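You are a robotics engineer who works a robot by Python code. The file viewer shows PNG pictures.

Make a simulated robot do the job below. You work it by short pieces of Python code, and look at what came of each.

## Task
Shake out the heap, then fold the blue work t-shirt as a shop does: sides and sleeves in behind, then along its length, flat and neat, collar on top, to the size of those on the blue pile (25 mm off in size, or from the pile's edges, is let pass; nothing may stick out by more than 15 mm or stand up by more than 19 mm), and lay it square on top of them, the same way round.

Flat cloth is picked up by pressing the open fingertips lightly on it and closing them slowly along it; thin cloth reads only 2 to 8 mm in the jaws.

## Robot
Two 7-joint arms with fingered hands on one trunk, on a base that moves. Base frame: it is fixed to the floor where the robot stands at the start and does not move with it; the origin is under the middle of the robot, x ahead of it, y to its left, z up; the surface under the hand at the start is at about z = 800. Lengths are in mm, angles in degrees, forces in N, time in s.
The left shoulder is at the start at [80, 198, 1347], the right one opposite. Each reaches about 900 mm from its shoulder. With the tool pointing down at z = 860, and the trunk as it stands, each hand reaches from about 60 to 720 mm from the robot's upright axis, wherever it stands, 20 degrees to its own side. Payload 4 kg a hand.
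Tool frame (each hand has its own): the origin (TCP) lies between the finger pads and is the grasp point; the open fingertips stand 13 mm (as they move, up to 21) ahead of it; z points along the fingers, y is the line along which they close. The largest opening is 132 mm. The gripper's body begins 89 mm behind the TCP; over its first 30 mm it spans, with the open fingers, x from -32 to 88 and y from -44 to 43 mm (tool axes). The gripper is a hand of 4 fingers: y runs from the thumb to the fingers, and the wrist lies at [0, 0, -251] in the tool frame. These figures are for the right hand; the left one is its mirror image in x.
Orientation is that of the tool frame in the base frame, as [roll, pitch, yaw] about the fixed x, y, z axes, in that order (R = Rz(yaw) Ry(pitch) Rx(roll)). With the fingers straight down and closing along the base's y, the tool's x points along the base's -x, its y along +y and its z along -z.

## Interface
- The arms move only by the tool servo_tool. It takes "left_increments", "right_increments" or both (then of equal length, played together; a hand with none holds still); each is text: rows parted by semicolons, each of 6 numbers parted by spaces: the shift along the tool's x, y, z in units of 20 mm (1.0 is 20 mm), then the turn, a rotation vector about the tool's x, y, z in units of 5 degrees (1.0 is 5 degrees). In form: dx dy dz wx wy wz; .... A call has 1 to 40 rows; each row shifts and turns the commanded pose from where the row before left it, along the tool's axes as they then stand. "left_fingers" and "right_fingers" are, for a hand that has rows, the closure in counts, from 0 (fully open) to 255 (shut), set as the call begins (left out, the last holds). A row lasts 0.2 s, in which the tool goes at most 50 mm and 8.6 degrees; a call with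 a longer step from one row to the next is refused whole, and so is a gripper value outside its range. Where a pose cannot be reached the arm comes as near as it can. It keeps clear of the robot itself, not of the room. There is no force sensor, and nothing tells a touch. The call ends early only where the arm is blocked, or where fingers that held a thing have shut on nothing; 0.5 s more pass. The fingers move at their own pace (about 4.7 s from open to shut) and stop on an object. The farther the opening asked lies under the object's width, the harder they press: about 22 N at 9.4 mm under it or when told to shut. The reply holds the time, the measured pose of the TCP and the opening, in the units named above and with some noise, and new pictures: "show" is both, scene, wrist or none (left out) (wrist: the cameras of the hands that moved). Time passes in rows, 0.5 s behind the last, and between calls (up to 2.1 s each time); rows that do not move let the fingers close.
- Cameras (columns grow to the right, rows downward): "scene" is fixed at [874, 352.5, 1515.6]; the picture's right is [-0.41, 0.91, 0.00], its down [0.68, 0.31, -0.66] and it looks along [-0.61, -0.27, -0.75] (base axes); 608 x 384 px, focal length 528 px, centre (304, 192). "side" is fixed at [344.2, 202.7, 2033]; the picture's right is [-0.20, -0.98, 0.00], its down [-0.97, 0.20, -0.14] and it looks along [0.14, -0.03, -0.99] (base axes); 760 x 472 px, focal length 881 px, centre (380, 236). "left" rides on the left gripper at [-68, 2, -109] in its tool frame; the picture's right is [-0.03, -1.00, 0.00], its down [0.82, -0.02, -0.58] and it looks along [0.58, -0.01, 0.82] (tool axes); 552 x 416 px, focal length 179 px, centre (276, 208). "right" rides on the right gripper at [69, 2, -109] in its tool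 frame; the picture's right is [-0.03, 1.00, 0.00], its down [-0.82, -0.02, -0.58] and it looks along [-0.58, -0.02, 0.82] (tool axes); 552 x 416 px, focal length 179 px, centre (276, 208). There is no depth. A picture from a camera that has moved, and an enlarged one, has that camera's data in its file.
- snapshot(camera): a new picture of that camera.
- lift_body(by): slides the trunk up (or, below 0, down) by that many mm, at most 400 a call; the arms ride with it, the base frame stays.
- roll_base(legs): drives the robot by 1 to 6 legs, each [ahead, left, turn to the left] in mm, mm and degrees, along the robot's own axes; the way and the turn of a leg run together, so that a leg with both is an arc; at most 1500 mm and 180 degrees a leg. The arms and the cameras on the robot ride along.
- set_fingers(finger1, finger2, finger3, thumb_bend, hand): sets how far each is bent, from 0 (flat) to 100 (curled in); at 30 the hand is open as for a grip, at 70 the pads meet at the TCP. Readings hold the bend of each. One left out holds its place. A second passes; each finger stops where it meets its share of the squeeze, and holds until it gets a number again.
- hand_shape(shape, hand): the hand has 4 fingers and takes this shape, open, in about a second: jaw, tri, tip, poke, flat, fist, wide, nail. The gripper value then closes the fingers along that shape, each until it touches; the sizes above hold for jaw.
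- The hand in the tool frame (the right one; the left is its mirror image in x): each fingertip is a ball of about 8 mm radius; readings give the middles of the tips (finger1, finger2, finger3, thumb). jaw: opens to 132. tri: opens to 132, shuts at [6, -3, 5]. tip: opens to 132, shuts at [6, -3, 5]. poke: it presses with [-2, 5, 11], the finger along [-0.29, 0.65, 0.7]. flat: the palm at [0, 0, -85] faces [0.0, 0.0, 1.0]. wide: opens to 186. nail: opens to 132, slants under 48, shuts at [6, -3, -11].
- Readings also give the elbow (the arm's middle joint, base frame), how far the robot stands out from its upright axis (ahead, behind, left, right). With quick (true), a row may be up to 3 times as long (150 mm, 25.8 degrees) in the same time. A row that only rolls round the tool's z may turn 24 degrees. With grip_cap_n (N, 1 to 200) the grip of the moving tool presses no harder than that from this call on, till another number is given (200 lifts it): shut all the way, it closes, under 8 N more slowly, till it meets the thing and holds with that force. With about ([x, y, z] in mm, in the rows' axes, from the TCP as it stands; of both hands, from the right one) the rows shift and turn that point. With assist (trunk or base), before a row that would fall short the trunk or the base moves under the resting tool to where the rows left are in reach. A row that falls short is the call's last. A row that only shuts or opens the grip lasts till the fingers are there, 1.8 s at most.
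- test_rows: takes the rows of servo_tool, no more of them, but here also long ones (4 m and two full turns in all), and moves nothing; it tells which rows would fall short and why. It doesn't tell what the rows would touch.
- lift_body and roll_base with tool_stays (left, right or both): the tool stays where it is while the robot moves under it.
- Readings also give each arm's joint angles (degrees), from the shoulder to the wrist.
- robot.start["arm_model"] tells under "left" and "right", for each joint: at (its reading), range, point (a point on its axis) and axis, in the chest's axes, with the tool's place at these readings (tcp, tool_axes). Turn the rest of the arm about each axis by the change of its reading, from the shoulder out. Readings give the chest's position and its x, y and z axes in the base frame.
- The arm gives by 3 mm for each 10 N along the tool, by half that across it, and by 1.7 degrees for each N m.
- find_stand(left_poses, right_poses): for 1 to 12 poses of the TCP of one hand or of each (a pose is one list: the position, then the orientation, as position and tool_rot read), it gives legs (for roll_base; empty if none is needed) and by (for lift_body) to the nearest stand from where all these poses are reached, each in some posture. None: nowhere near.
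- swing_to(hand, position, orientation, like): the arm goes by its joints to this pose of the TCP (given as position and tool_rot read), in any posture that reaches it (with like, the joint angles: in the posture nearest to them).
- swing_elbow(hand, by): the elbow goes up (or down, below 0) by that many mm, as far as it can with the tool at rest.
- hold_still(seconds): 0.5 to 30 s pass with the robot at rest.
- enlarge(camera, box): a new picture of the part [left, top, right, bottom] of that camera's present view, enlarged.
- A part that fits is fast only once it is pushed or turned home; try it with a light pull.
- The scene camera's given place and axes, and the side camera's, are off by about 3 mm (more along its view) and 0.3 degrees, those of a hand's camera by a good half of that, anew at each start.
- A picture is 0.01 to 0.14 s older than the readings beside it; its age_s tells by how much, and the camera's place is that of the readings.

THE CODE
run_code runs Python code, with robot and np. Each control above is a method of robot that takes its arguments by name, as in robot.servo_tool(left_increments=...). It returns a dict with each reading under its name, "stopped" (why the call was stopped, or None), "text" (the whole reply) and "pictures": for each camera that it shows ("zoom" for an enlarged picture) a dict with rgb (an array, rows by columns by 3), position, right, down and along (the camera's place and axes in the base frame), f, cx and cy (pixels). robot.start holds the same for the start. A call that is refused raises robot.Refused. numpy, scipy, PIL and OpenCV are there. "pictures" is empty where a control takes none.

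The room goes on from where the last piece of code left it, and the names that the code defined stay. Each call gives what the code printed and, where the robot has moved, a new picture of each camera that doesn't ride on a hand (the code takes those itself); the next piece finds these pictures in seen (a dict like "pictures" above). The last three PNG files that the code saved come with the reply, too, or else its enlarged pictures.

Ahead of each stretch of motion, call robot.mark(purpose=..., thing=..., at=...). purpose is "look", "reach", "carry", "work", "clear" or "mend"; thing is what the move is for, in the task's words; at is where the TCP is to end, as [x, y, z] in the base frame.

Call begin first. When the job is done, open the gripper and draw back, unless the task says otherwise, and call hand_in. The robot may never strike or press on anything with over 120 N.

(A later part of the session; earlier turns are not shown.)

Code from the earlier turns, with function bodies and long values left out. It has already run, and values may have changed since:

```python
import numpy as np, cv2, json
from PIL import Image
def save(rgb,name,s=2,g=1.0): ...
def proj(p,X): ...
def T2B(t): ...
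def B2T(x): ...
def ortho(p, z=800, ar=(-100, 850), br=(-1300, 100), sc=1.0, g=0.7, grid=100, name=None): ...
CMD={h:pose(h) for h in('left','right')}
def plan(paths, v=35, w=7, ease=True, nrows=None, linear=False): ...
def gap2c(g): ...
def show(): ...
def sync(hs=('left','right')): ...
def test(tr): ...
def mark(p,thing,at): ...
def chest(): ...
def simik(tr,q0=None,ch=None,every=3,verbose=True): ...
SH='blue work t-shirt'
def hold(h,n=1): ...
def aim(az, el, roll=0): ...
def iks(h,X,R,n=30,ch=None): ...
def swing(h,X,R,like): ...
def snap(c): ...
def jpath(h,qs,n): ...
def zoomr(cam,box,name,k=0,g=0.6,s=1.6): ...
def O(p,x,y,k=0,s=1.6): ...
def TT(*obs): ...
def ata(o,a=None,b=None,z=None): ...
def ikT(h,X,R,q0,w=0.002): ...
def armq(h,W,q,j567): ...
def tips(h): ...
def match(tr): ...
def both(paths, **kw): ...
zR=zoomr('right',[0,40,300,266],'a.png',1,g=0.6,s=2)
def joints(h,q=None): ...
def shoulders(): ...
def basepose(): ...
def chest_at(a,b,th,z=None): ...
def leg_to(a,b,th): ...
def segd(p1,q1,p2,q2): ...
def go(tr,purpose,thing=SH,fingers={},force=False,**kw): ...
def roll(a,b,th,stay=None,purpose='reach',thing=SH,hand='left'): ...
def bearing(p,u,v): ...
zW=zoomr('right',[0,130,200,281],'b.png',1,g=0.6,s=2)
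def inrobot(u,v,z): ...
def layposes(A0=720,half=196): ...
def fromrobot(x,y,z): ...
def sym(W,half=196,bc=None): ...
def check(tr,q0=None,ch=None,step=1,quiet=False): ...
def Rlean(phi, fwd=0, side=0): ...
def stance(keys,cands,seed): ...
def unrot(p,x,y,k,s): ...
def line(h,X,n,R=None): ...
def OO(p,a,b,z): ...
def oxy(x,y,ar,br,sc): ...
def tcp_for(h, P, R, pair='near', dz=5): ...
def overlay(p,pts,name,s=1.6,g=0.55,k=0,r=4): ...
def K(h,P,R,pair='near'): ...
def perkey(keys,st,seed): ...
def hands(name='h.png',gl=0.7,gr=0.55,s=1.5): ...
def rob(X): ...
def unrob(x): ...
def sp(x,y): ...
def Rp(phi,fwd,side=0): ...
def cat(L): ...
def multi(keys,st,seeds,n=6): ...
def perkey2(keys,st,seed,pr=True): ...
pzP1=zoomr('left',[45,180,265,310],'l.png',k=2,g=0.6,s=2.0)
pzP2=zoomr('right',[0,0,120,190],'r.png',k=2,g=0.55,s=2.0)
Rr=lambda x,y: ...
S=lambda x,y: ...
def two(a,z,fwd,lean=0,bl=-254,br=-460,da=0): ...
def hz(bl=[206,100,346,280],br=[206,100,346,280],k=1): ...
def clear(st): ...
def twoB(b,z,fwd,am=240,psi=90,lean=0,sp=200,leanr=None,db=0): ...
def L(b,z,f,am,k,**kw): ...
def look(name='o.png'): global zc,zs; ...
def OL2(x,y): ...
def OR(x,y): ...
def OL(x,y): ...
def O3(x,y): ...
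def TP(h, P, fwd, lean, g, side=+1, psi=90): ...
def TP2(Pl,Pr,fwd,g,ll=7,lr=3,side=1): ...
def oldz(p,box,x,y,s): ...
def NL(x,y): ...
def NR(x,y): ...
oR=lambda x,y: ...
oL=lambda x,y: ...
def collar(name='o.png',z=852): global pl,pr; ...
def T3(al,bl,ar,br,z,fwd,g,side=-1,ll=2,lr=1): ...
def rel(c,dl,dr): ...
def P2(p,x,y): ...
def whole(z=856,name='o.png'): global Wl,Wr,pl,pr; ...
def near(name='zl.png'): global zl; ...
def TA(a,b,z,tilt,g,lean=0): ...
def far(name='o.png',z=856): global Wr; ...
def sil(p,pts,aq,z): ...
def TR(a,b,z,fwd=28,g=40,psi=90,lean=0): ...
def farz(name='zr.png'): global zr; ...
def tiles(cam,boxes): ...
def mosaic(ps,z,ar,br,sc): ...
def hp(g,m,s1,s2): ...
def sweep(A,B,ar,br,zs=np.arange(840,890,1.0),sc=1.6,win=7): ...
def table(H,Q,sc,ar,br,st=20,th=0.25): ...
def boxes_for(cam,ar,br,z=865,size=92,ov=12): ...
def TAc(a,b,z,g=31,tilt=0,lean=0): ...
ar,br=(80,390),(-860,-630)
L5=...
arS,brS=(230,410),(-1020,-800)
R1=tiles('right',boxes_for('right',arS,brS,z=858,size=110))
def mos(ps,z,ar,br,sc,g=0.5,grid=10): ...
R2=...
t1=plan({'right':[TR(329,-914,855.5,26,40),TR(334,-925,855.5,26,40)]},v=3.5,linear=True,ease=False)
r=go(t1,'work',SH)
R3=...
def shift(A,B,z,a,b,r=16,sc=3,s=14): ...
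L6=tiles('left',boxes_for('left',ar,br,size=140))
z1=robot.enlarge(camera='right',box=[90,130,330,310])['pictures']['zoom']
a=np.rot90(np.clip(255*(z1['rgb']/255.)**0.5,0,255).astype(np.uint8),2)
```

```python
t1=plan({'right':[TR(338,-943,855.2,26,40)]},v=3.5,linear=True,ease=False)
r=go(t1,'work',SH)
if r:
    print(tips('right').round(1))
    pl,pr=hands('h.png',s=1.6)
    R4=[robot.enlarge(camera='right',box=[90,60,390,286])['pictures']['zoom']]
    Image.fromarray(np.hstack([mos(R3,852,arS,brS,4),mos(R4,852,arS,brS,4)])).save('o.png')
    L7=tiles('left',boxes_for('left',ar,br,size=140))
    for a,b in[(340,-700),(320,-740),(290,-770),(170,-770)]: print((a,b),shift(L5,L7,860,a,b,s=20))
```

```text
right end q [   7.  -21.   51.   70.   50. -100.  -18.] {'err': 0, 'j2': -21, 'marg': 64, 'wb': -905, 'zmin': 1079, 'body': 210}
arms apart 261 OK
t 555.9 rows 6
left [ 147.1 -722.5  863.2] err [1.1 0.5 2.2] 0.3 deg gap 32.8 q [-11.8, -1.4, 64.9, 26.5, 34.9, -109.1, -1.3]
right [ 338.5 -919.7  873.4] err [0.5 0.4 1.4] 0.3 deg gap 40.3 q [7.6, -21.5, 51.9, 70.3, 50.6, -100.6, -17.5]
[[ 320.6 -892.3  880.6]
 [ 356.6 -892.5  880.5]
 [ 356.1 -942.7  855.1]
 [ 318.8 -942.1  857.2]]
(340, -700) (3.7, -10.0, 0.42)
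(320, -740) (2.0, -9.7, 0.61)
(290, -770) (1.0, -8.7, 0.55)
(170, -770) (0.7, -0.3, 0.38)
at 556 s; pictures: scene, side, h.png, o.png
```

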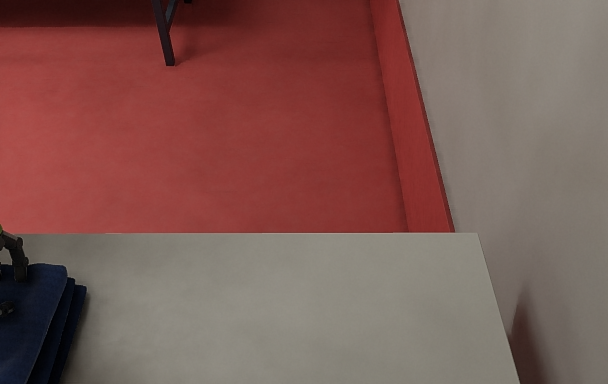

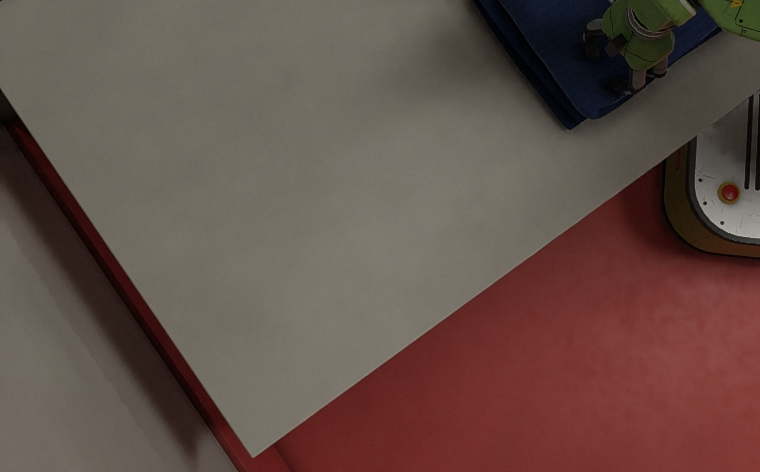

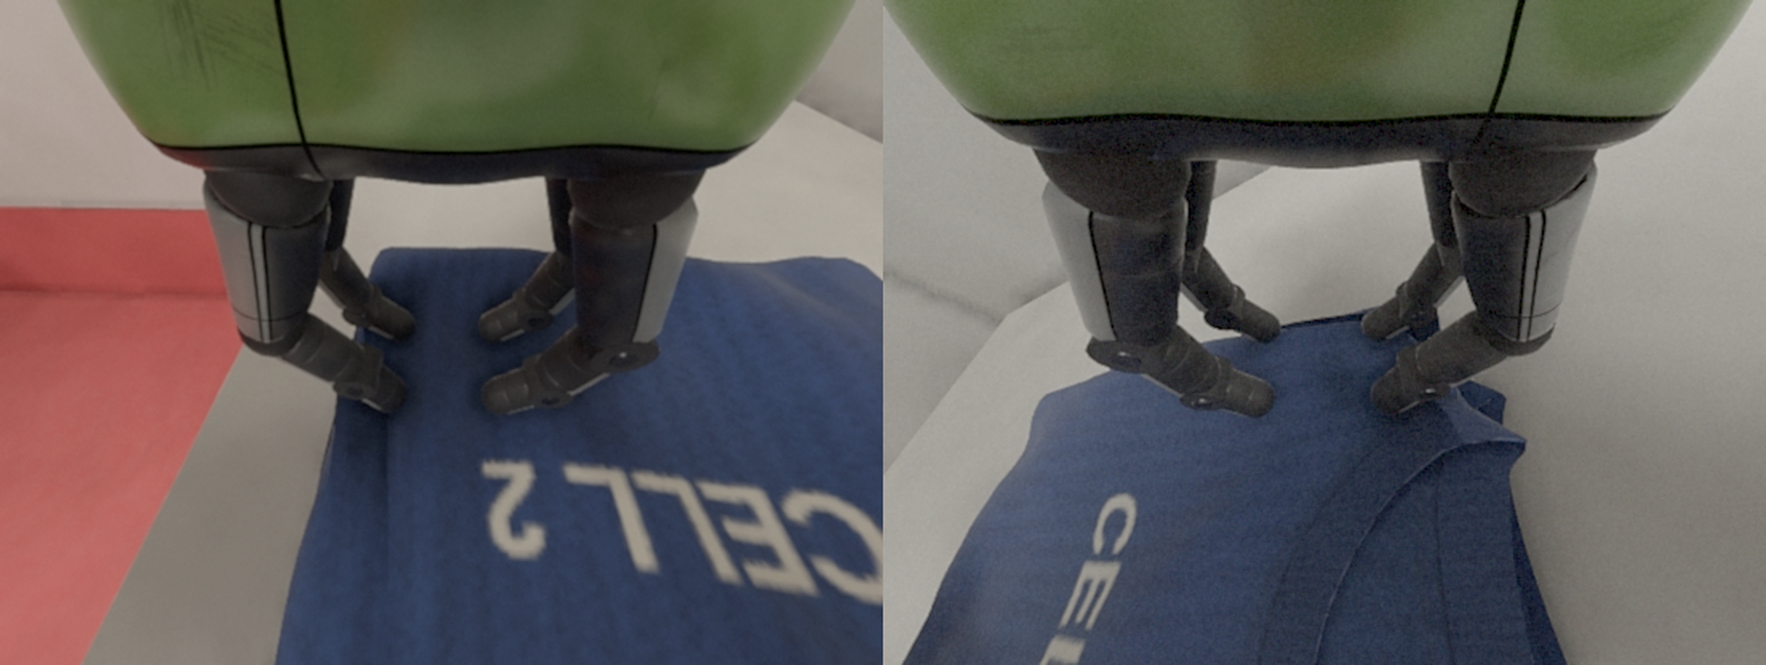

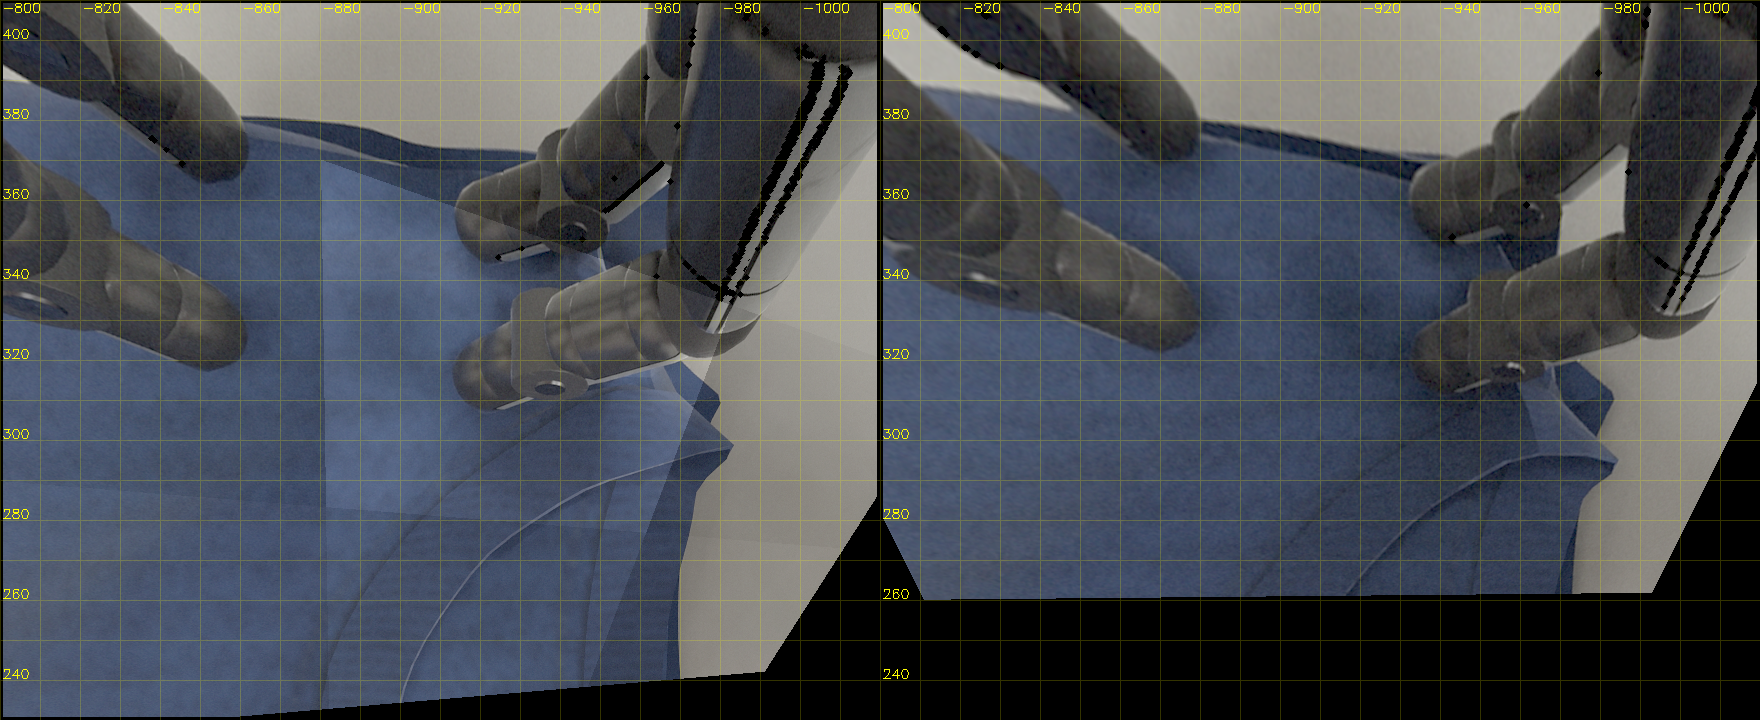

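```python
z1=robot.enlarge(camera='right',box=[125,110,285,230])['pictures']['zoom']
a=np.rot90(np.clip(255*(z1['rgb']/255.)**0.45,0,255).astype(np.uint8),2);save(a,'z.png',2)
```

```text
at 556 s; pictures: z.png
```

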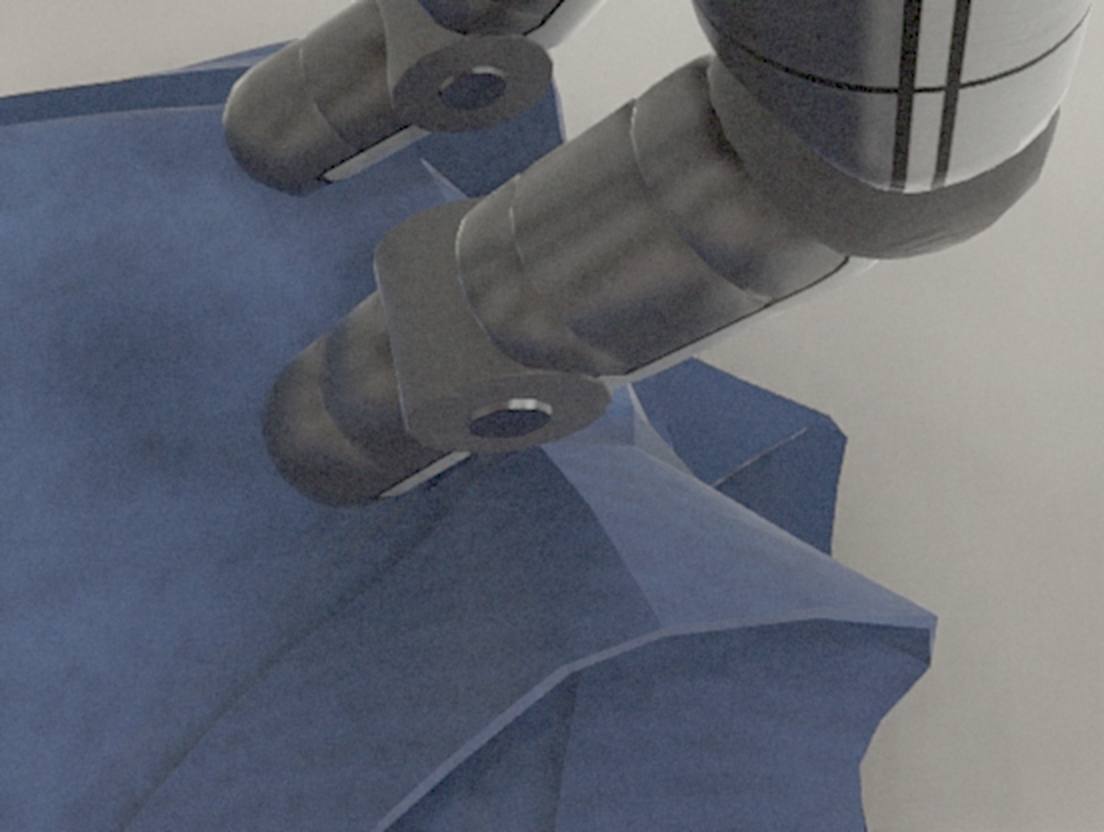

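```python
t1=plan({'right':[TR(339,-948,856,26,40),TR(340,-951,864,26,40)]},v=4,ease=False)
CM=CMD['right'];CMD['right']=t1['right'][-1]
t1b=plan({'right':[TR(340,-950,885,26,40),TR(340,-915,935,28,40)]},v=25);CMD['right']=CM
t1['right']+=t1b['right']
r=go(t1,'work',SH)
if r:
    pl,pr=hands('h.png',s=1.6)
    R5=tiles('right',boxes_for('right',arS,brS,z=858,size=110))
    Image.fromarray(np.hstack([mos(R1,852,arS,brS,4),mos(R5,852,arS,brS,4)])).save('o.png')
    z1=robot.enlarge(camera='right',box=[100,0,330,200])['pictures']['zoom']
    a=np.rot90(np.clip(255*(z1['rgb']/255.)**0.5,0,255).astype(np.uint8),2);save(a,'z.png',2)
```

```text
right end q [   5.  -20.   61.   70.   56. -111.   -7.] {'err': 0, 'j2': -23, 'marg': 53, 'wb': -893, 'zmin': 1079, 'body': 206}
arms apart 256 OK
t 558.8 rows 10
left [ 147.2 -722.6  863.4] err [1.2 0.4 2.4] 0.3 deg gap 29.9 q [-11.8, -1.4, 64.9, 26.6, 34.9, -109.1, -1.3]
right [ 340.2 -892.8  952.7] err [ 0.2 -0.2  0.1] 0.3 deg gap 40.7 q [5.4, -21.0, 61.6, 70.3, 55.9, -110.9, -7.1]
at 559 s; pictures: scene, side, h.png, o.png, z.png
```

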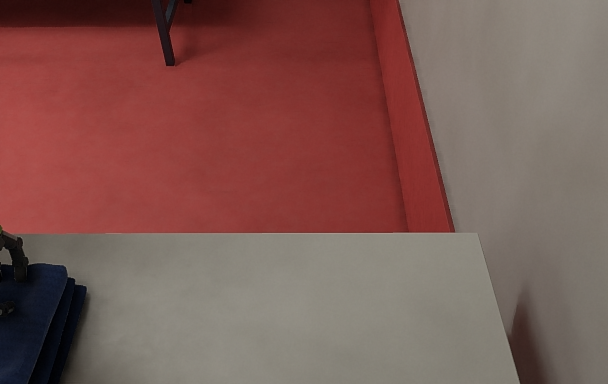

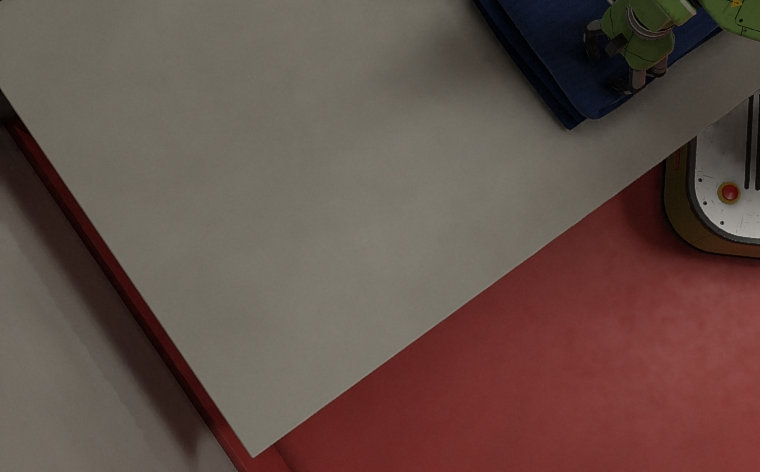

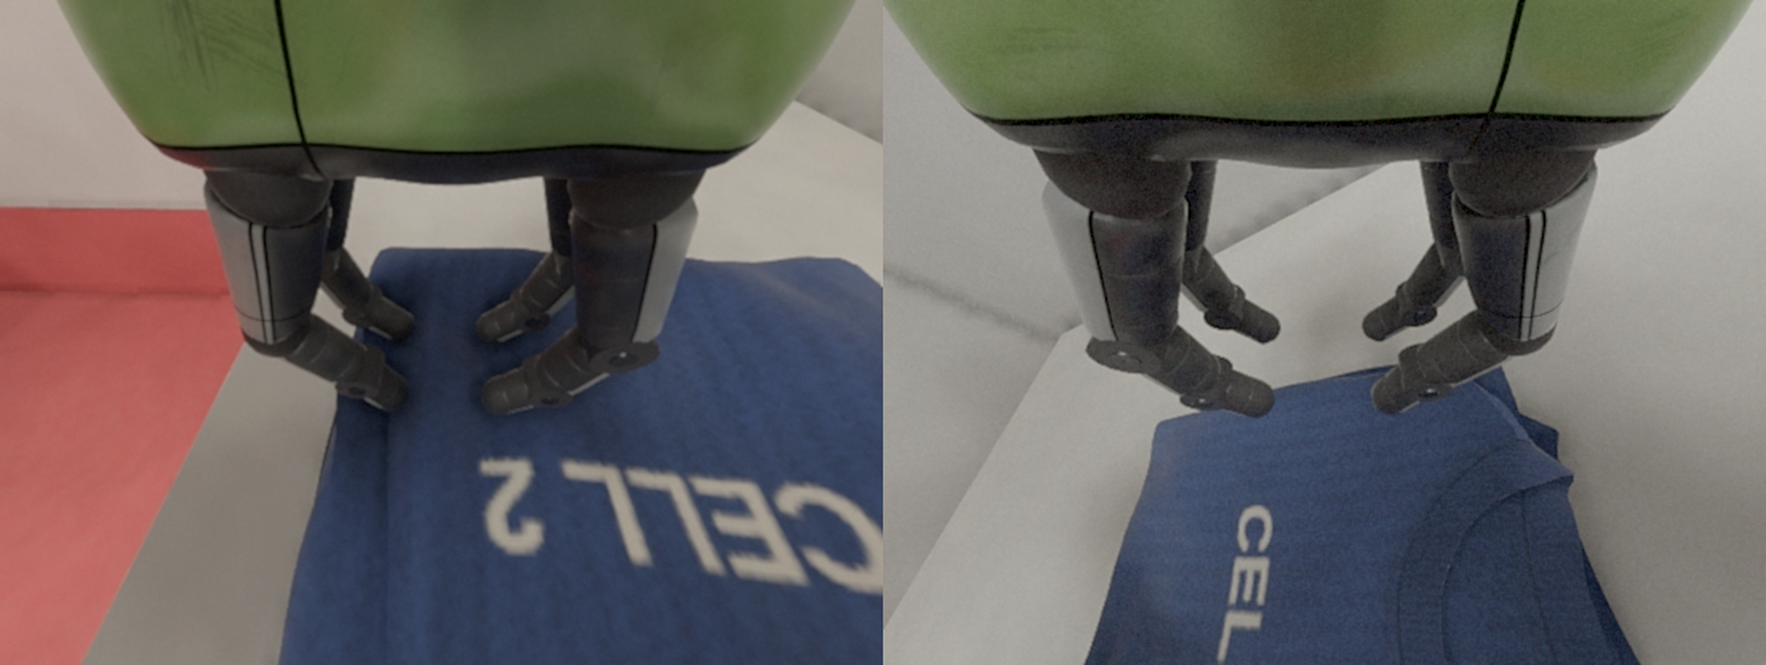

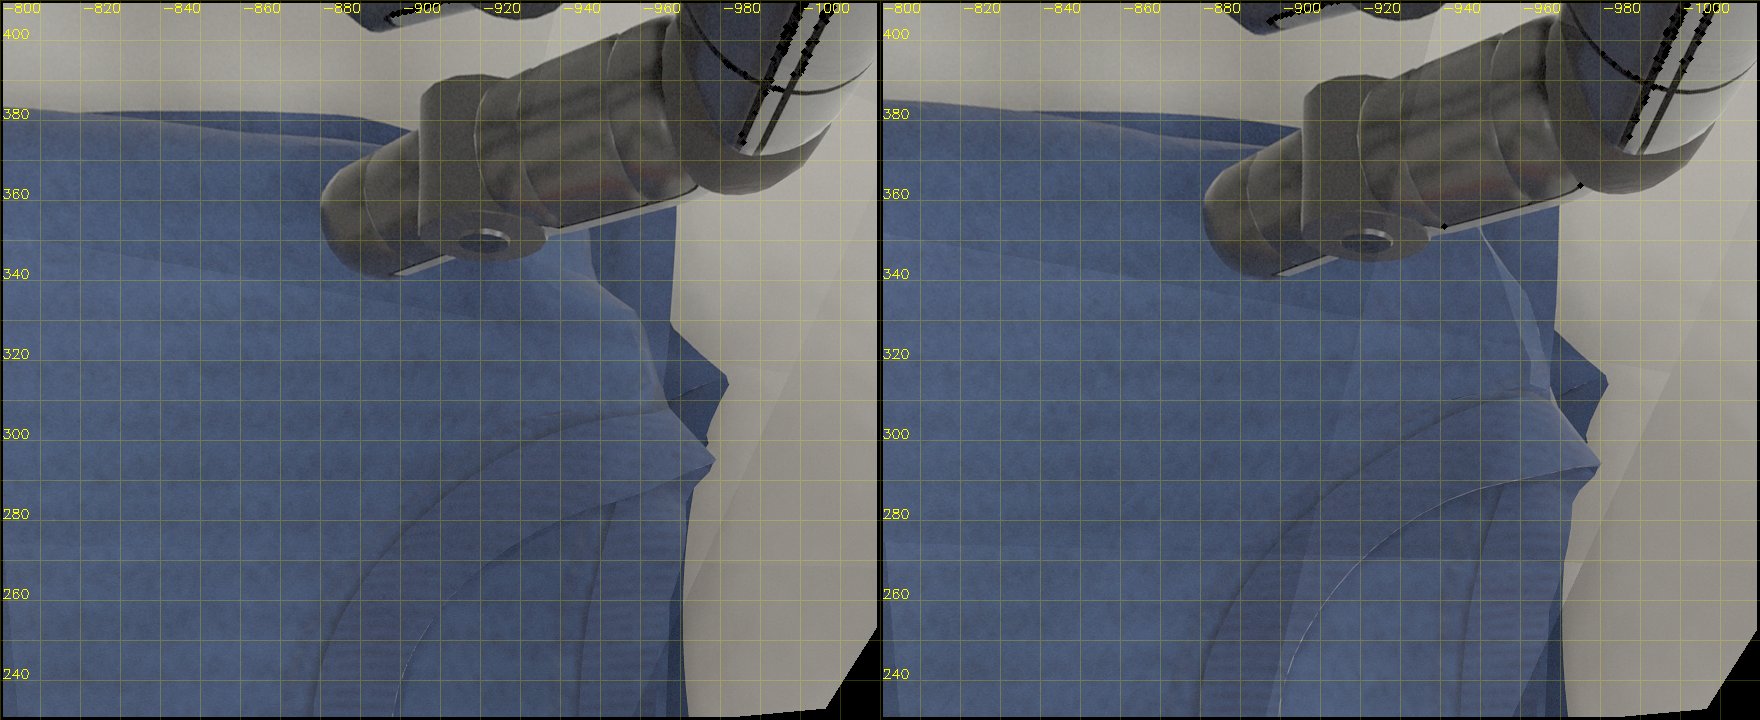

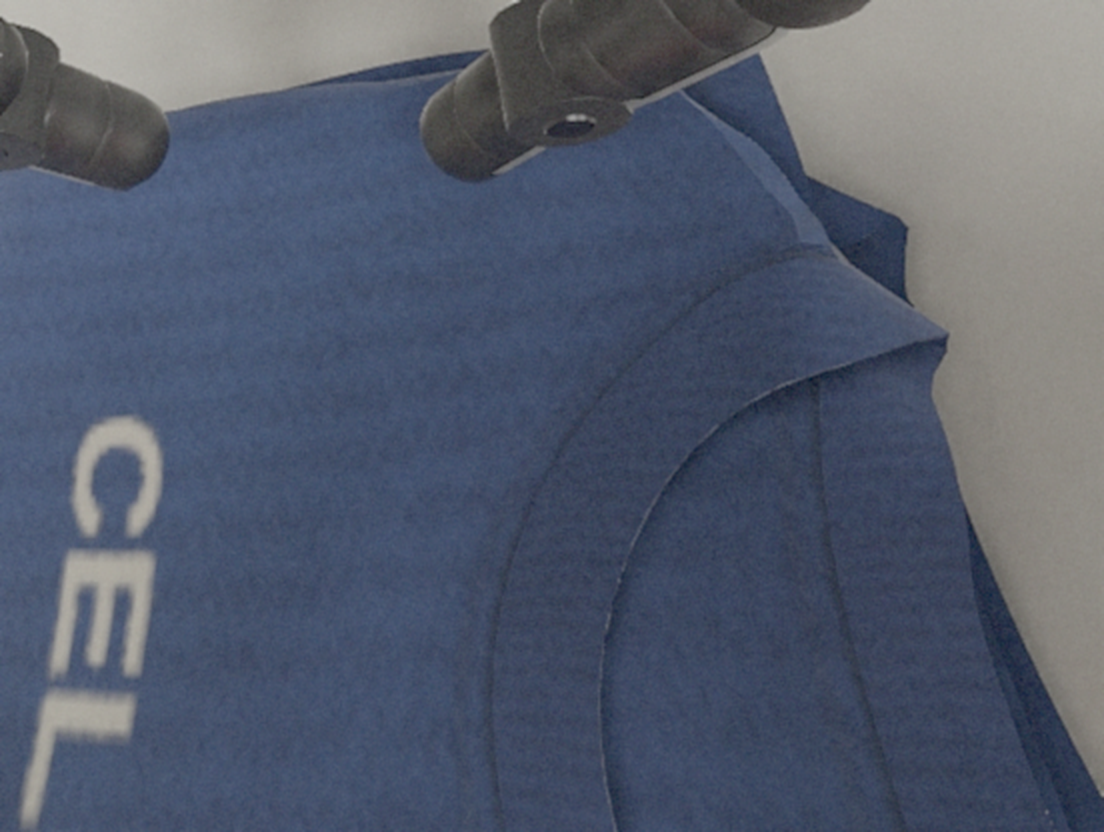

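```python
import os,glob
def ispic(v): return isinstance(v,dict) and 'rgb' in v and 'position' in v
found=[]
for k,v in list(globals().items()):
    vs=[(k,v)] if ispic(v) else [(f'{k}[{i}]',x) for i,x in enumerate(v) if ispic(x)] if isinstance(v,(list,tuple)) and len(v)<50 else [(f'{k}[{i}]',x) for i,x in v.items() if ispic(x)] if isinstance(v,dict) and len(v)<50 else []
    for n,p in vs:
        X=T2B(np.array([350,-960,840.]));uv=proj(p,X);dep=(X-np.array(p['position']))@np.array(p['along']);H_,W_=p['rgb'].shape[:2]
        if dep>0 and 0<uv[0]<W_ and 0<uv[1]<H_: found.append((n,p));print(n,B2T(np.array(p['position'])).round(),round(p['f']))
print(len(glob.glob('*.png')),os.getcwd(),[f for f in glob.glob('*') if not f[0].isdigit()][:80])
```

```text
P[right] [ 107. -454. 1153.] 179
z1 [ 272. -942. 1050.] 373
za [ 159. -202. 1044.] 317
pr [ 272. -942. 1050.] 179
zd [ -35. -165. 1280.] 392
zR [ 104. -315. 1660.] 330
zW [  73. -463. 1599.] 494
R1[6] [ 272. -943. 1050.] 899
R2[6] [ 261. -938.  974.] 659
R3[5] [ 266. -948.  972.] 659
R3[6] [ 266. -948.  972.] 659
pzP1 [ 282. -325.  976.] 450
pzP2 [ 504. -748.  969.] 392
zl2 [   67. -1026.  1042.] 1065
pl0 [  77. -980. 1004.] 179
pr0 [ 263. -978. 1011.] 179
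A_l [  72. -950. 1012.] 784
A_r [ 268. -943. 1015.] 573
A_pl [  72. -950. 1012.] 179
A_pr [ 268. -943. 1015.] 179
R4[0] [ 271. -966.  973.] 330
R5[6] [ 272. -942. 1050.] 899
22 /workdir/runs/start0 ['now.json', 'r1.png', 'r.png', 'l2.png', 'a.png', 'g.png', 'c.png', 's.png', 'h.png', 'zl2.png', 'l0.png', 'l.png', 'z.png', 'hz.png', 'printed.txt', 'zr.png', 'o2.png', 'r2.png', 'pics', 'z2.png', 'r0.png', 'zl.png', 'o.png', 'f.png', 'b.png']
at 559 s; pictures: none, as the robot has not moved
```

```python
ims=[ortho(p,836,(80,420),(-1020,-600),1.6,0.5,grid=20) for p in (zR,zW,pzP2,pzP1)]
Image.fromarray(np.vstack([np.hstack(ims[:2]),np.hstack(ims[2:])])).save('o.png')
```

```text
at 559 s; pictures: o.png
```

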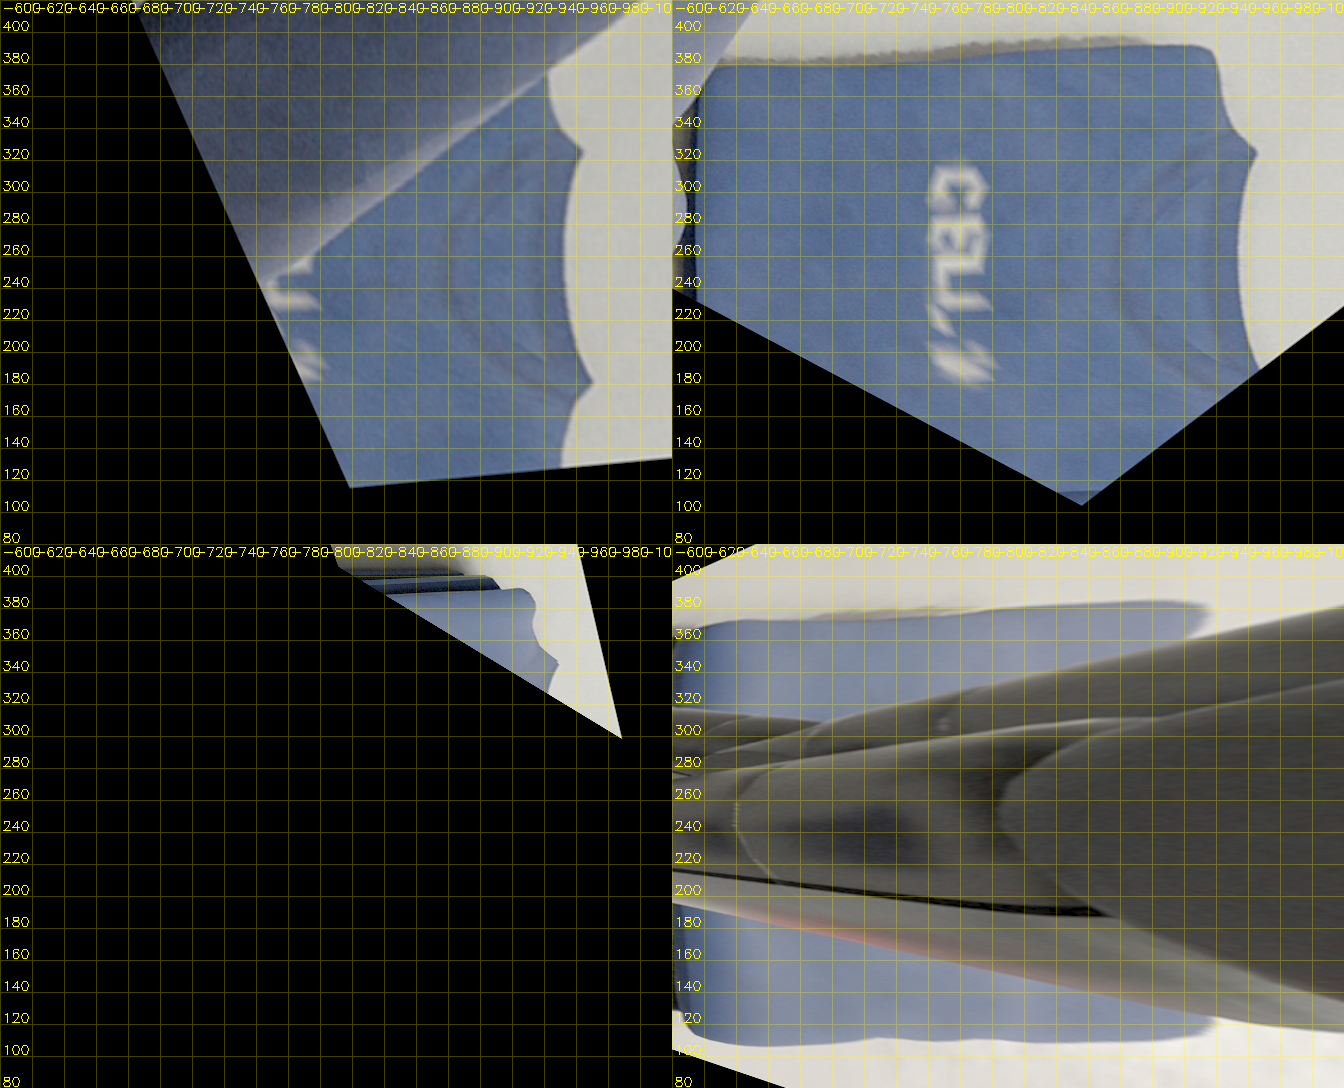

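```python
Lk=[TAc(146,-724,884),TAc(144,-755,905),TAc(140,-785,912)]
Rk=[TR(352,-912,928,16,24,118),TR(368,-912,912,4,24,148),TR(377,-913,897,-4,24,172)]
tr=plan({'left':Lk,'right':Rk},v=30,w=8)
print(gap2c(24),len(tr['left']))
r=go(tr,'reach',SH,fingers={'right':gap2c(24)})
if r:
    pl,pr=hands('h.png',s=1.6)
    R6=tiles('right',boxes_for('right',arS,brS,z=858,size=150))
    Image.fromarray(np.hstack([mos(R6,848,arS,brS,4),mos(R6,862,arS,brS,4)])).save('o.png')
    H,Q,sc=sweep(R5,R6,(260,390),(-990,-800),zs=np.arange(838,885,1.0),win=5);table(H,Q,sc,(260,390),(-990,-800),10,0.3)
```

```text
209 13
left end q [ -18.  -16.   82.   30.   41. -120.   10.] {'err': 0, 'j2': -16, 'marg': 44, 'wb': -723, 'zmin': 1115, 'body': 234}
right end q [  -4.    2.   43.   61.   44. -131.  -72.] {'err': 0, 'j2': -19, 'marg': 29, 'wb': -893, 'zmin': 1101, 'body': 214}
arms apart 233 OK
t 562.6 rows 13
left [ 141.2 -784.4  916.8] err [ 1.2  0.6 -0.2] 0.2 deg gap 29.2 q [-18.1, -16.2, 81.6, 32.5, 41.1, -120.7, 11.1]
right [ 357.5 -910.2  900.5] err [ 0.6 -0.  -0.1] 0.2 deg gap 23.8 q [-4.2, -0.4, 47.3, 58.6, 43.5, -130.3, -73.3]
     -810 -820 -830 -840 -850 -860 -870 -880 -890 -900 -910 -920 -930 -940 -950 -960 -970 -980
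 380    .    .    .    .  838  838  855  838    .    .    .    .    .    .    .    .    .    .
 370    .    .    .  871  859  858  857  859  859    .    .    .    .    .    .    .    .    .
 360    .    .    .  871  858  857    .  860  878    .    .    .    .    .    .    .    .    .
 350    .    .    .  868    .    .    .  860    .    .    .    .    .    .  852  850    .    .
 340    .    .    .  865    .    .    .  866    .    .    .    .    .    .  853  852    .    .
 330    .  875    .    .    .    .    .    .  879  877    .  849  850  848    .  851    .    .
 320    .    .    .    .    .    .  858    .  882    .    .    .  882  879    .  850    .    .
 310    .    .    .    .    .    .    .  881  880    .    .  856  880    .  862    .  838  838
 300    .    .    .    .    .    .  881  881    .    .    .    .  863  864    .    .    .  838
 290    .    .    .    .    .    .    .    .    .    .    .  866  863    .    .  862    .    .
 280    .    .    .    .    .    .    .    .    .    .  882  866    .  858    .    .    .    .
 270    .    .    .    .    .    .    .    .    .    .  858    .  871    .    .    .    .    .
at 563 s; pictures: scene, side, h.png, o.png
```

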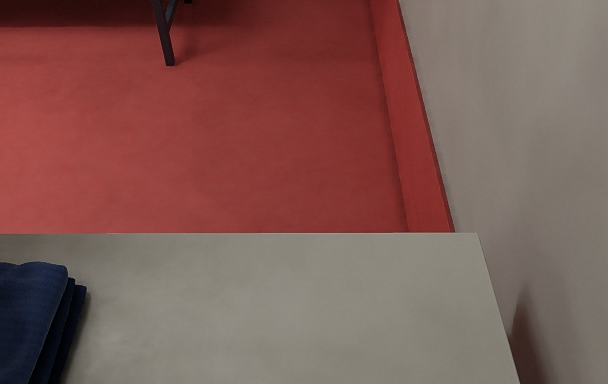

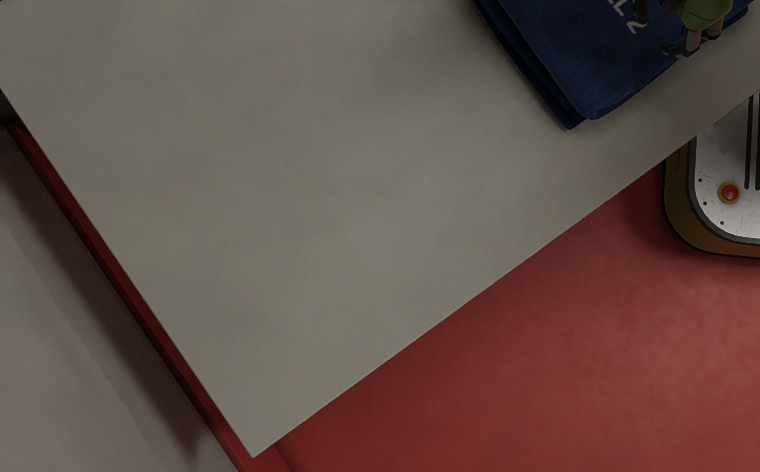

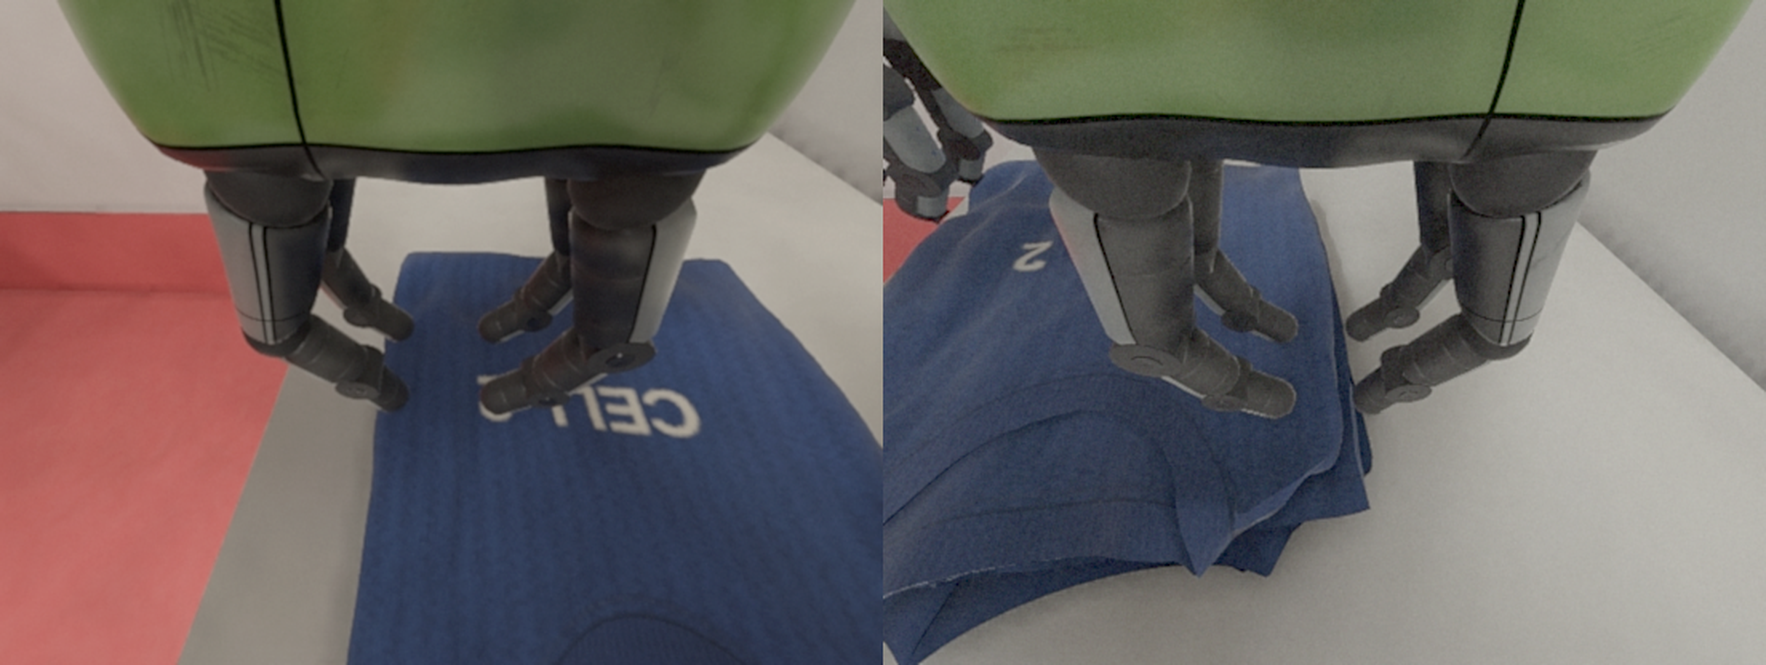

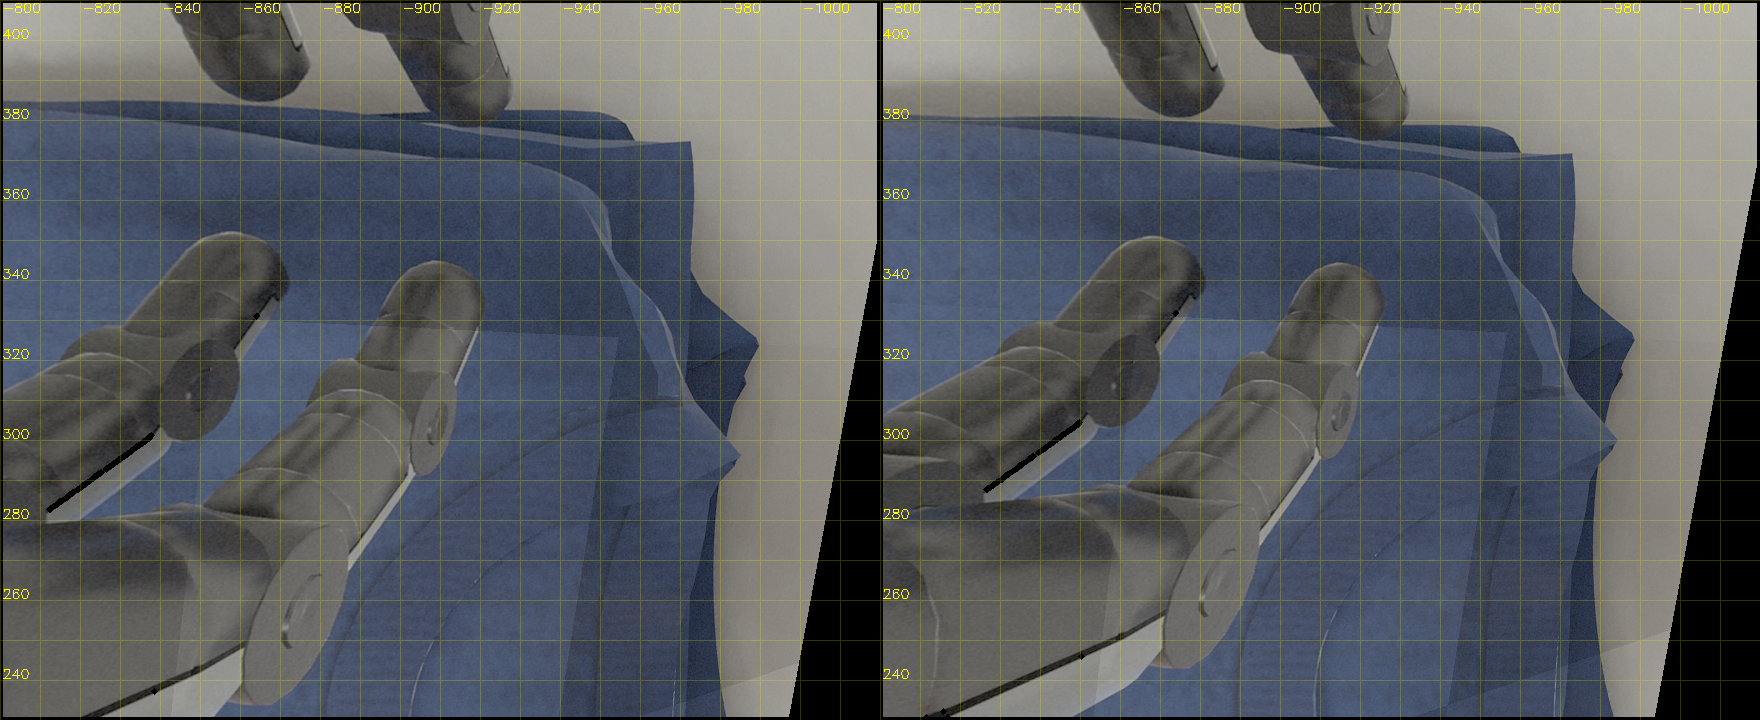

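```python
L8=tiles('left',boxes_for('left',ar,br,size=140))
t1=plan({'right':[TR(378,-913,870,-1,24,175),TR(378,-913,856,0,24,176)]},v=14)
r=go(t1,'reach',SH)
if r:
    z1=robot.enlarge(camera='right',box=[170,70,370,220])['pictures']['zoom']
    a1=np.rot90(np.clip(255*(z1['rgb']/255.)**0.5,0,255).astype(np.uint8),2)
    X,R=CMD['right']
    t2={'right':line('right',X+[-4,0,0],5)};t2['right']+=[t2['right'][-1]]*2
    r=go(t2,'work',SH,fingers={'right':255})
    z1=robot.enlarge(camera='right',box=[170,70,370,220])['pictures']['zoom']
    a2=np.rot90(np.clip(255*(z1['rgb']/255.)**0.5,0,255).astype(np.uint8),2)
    save(np.hstack([a1,a2]),'z.png',1.5)
```

```text
right end q [  -2.    4.   40.   56.   43. -123.  -83.] {'err': 0, 'j2': 0, 'marg': 35, 'wb': -908, 'zmin': 1098, 'body': 248}
arms apart 233 OK
t 564.0 rows 5
left [ 140.7 -784.8  916.9] err [ 0.7  0.2 -0.1] 0.2 deg gap 29.2 q [-18.1, -16.3, 81.6, 32.5, 41.1, -120.7, 11.1]
right [ 358.5 -911.1  862.4] err [0.5 0.5 1.4] 0.2 deg gap 23.8 q [-2.0, 3.2, 41.0, 55.5, 43.4, -124.0, -82.4]
right end q [  -3.    3.   41.   56.   43. -124.  -82.] {'err': 0, 'j2': 3, 'marg': 40, 'wb': -912, 'zmin': 1098, 'body': 252}
arms apart 244 OK
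t 567.0 rows 7
left [ 140.9 -784.6  916.8] err [ 0.9  0.4 -0.2] 0.2 deg gap 29.2 q [-18.1, -16.3, 81.6, 32.5, 41.1, -120.7, 11.1]
right [ 355.4 -911.6  863. ] err [1.4 0.  2. ] 0.1 deg gap 0.0 q [-2.3, 2.4, 41.5, 56.1, 43.5, -124.3, -82.0]
at 567 s; pictures: scene, side, z.png
```

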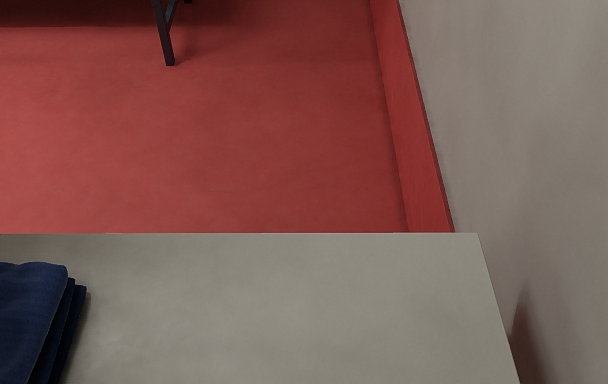

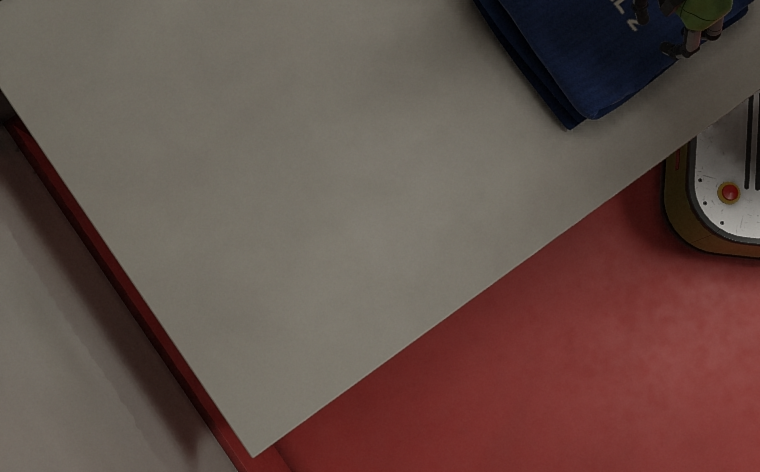

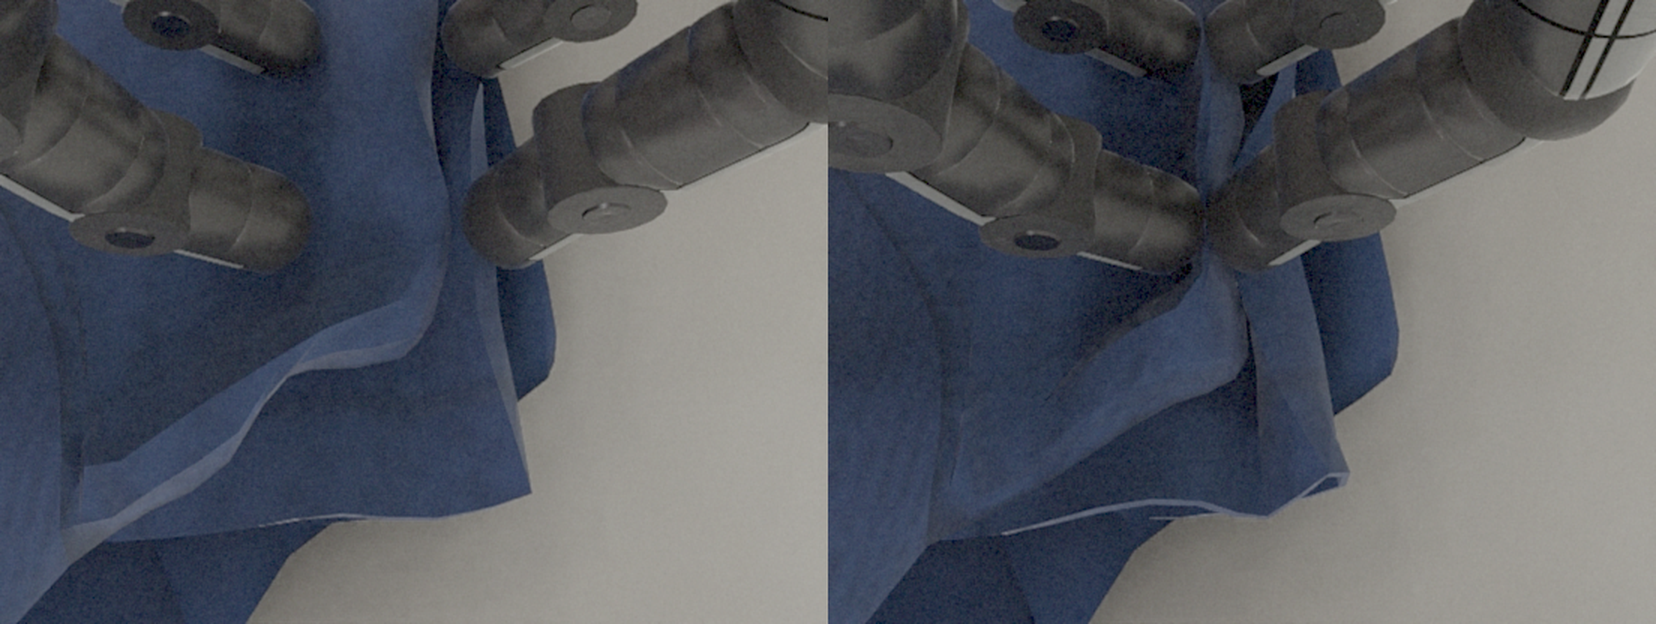

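```python
X,R=CMD['right']
t2={'right':line('right',X+[3,0,12],4)}
r=go(t2,'work',SH)
z1=robot.enlarge(camera='right',box=[170,70,370,220])['pictures']['zoom']
a2=np.rot90(np.clip(255*(z1['rgb']/255.)**0.5,0,255).astype(np.uint8),2)
save(a2,'z.png',2.2)
pl,pr=hands('h.png',s=1.6)
```

```text
right end q [  -2.    3.   43.   56.   44. -126.  -81.] {'err': 0, 'j2': 3, 'marg': 38, 'wb': -912, 'zmin': 1099, 'body': 252}
arms apart 244 OK
t 568.3 rows 4
left [ 140.8 -784.6  916.8] err [ 0.8  0.4 -0.2] 0.2 deg gap 29.2 q [-18.1, -16.3, 81.7, 32.5, 41.1, -120.8, 11.1]
right [ 357.  -911.   872.8] err [-0.   0.6 -0.2] 0.2 deg gap 0.0 q [-2.1, 2.3, 43.1, 55.8, 44.8, -126.4, -80.8]
at 568 s; pictures: scene, side, z.png, h.png
```

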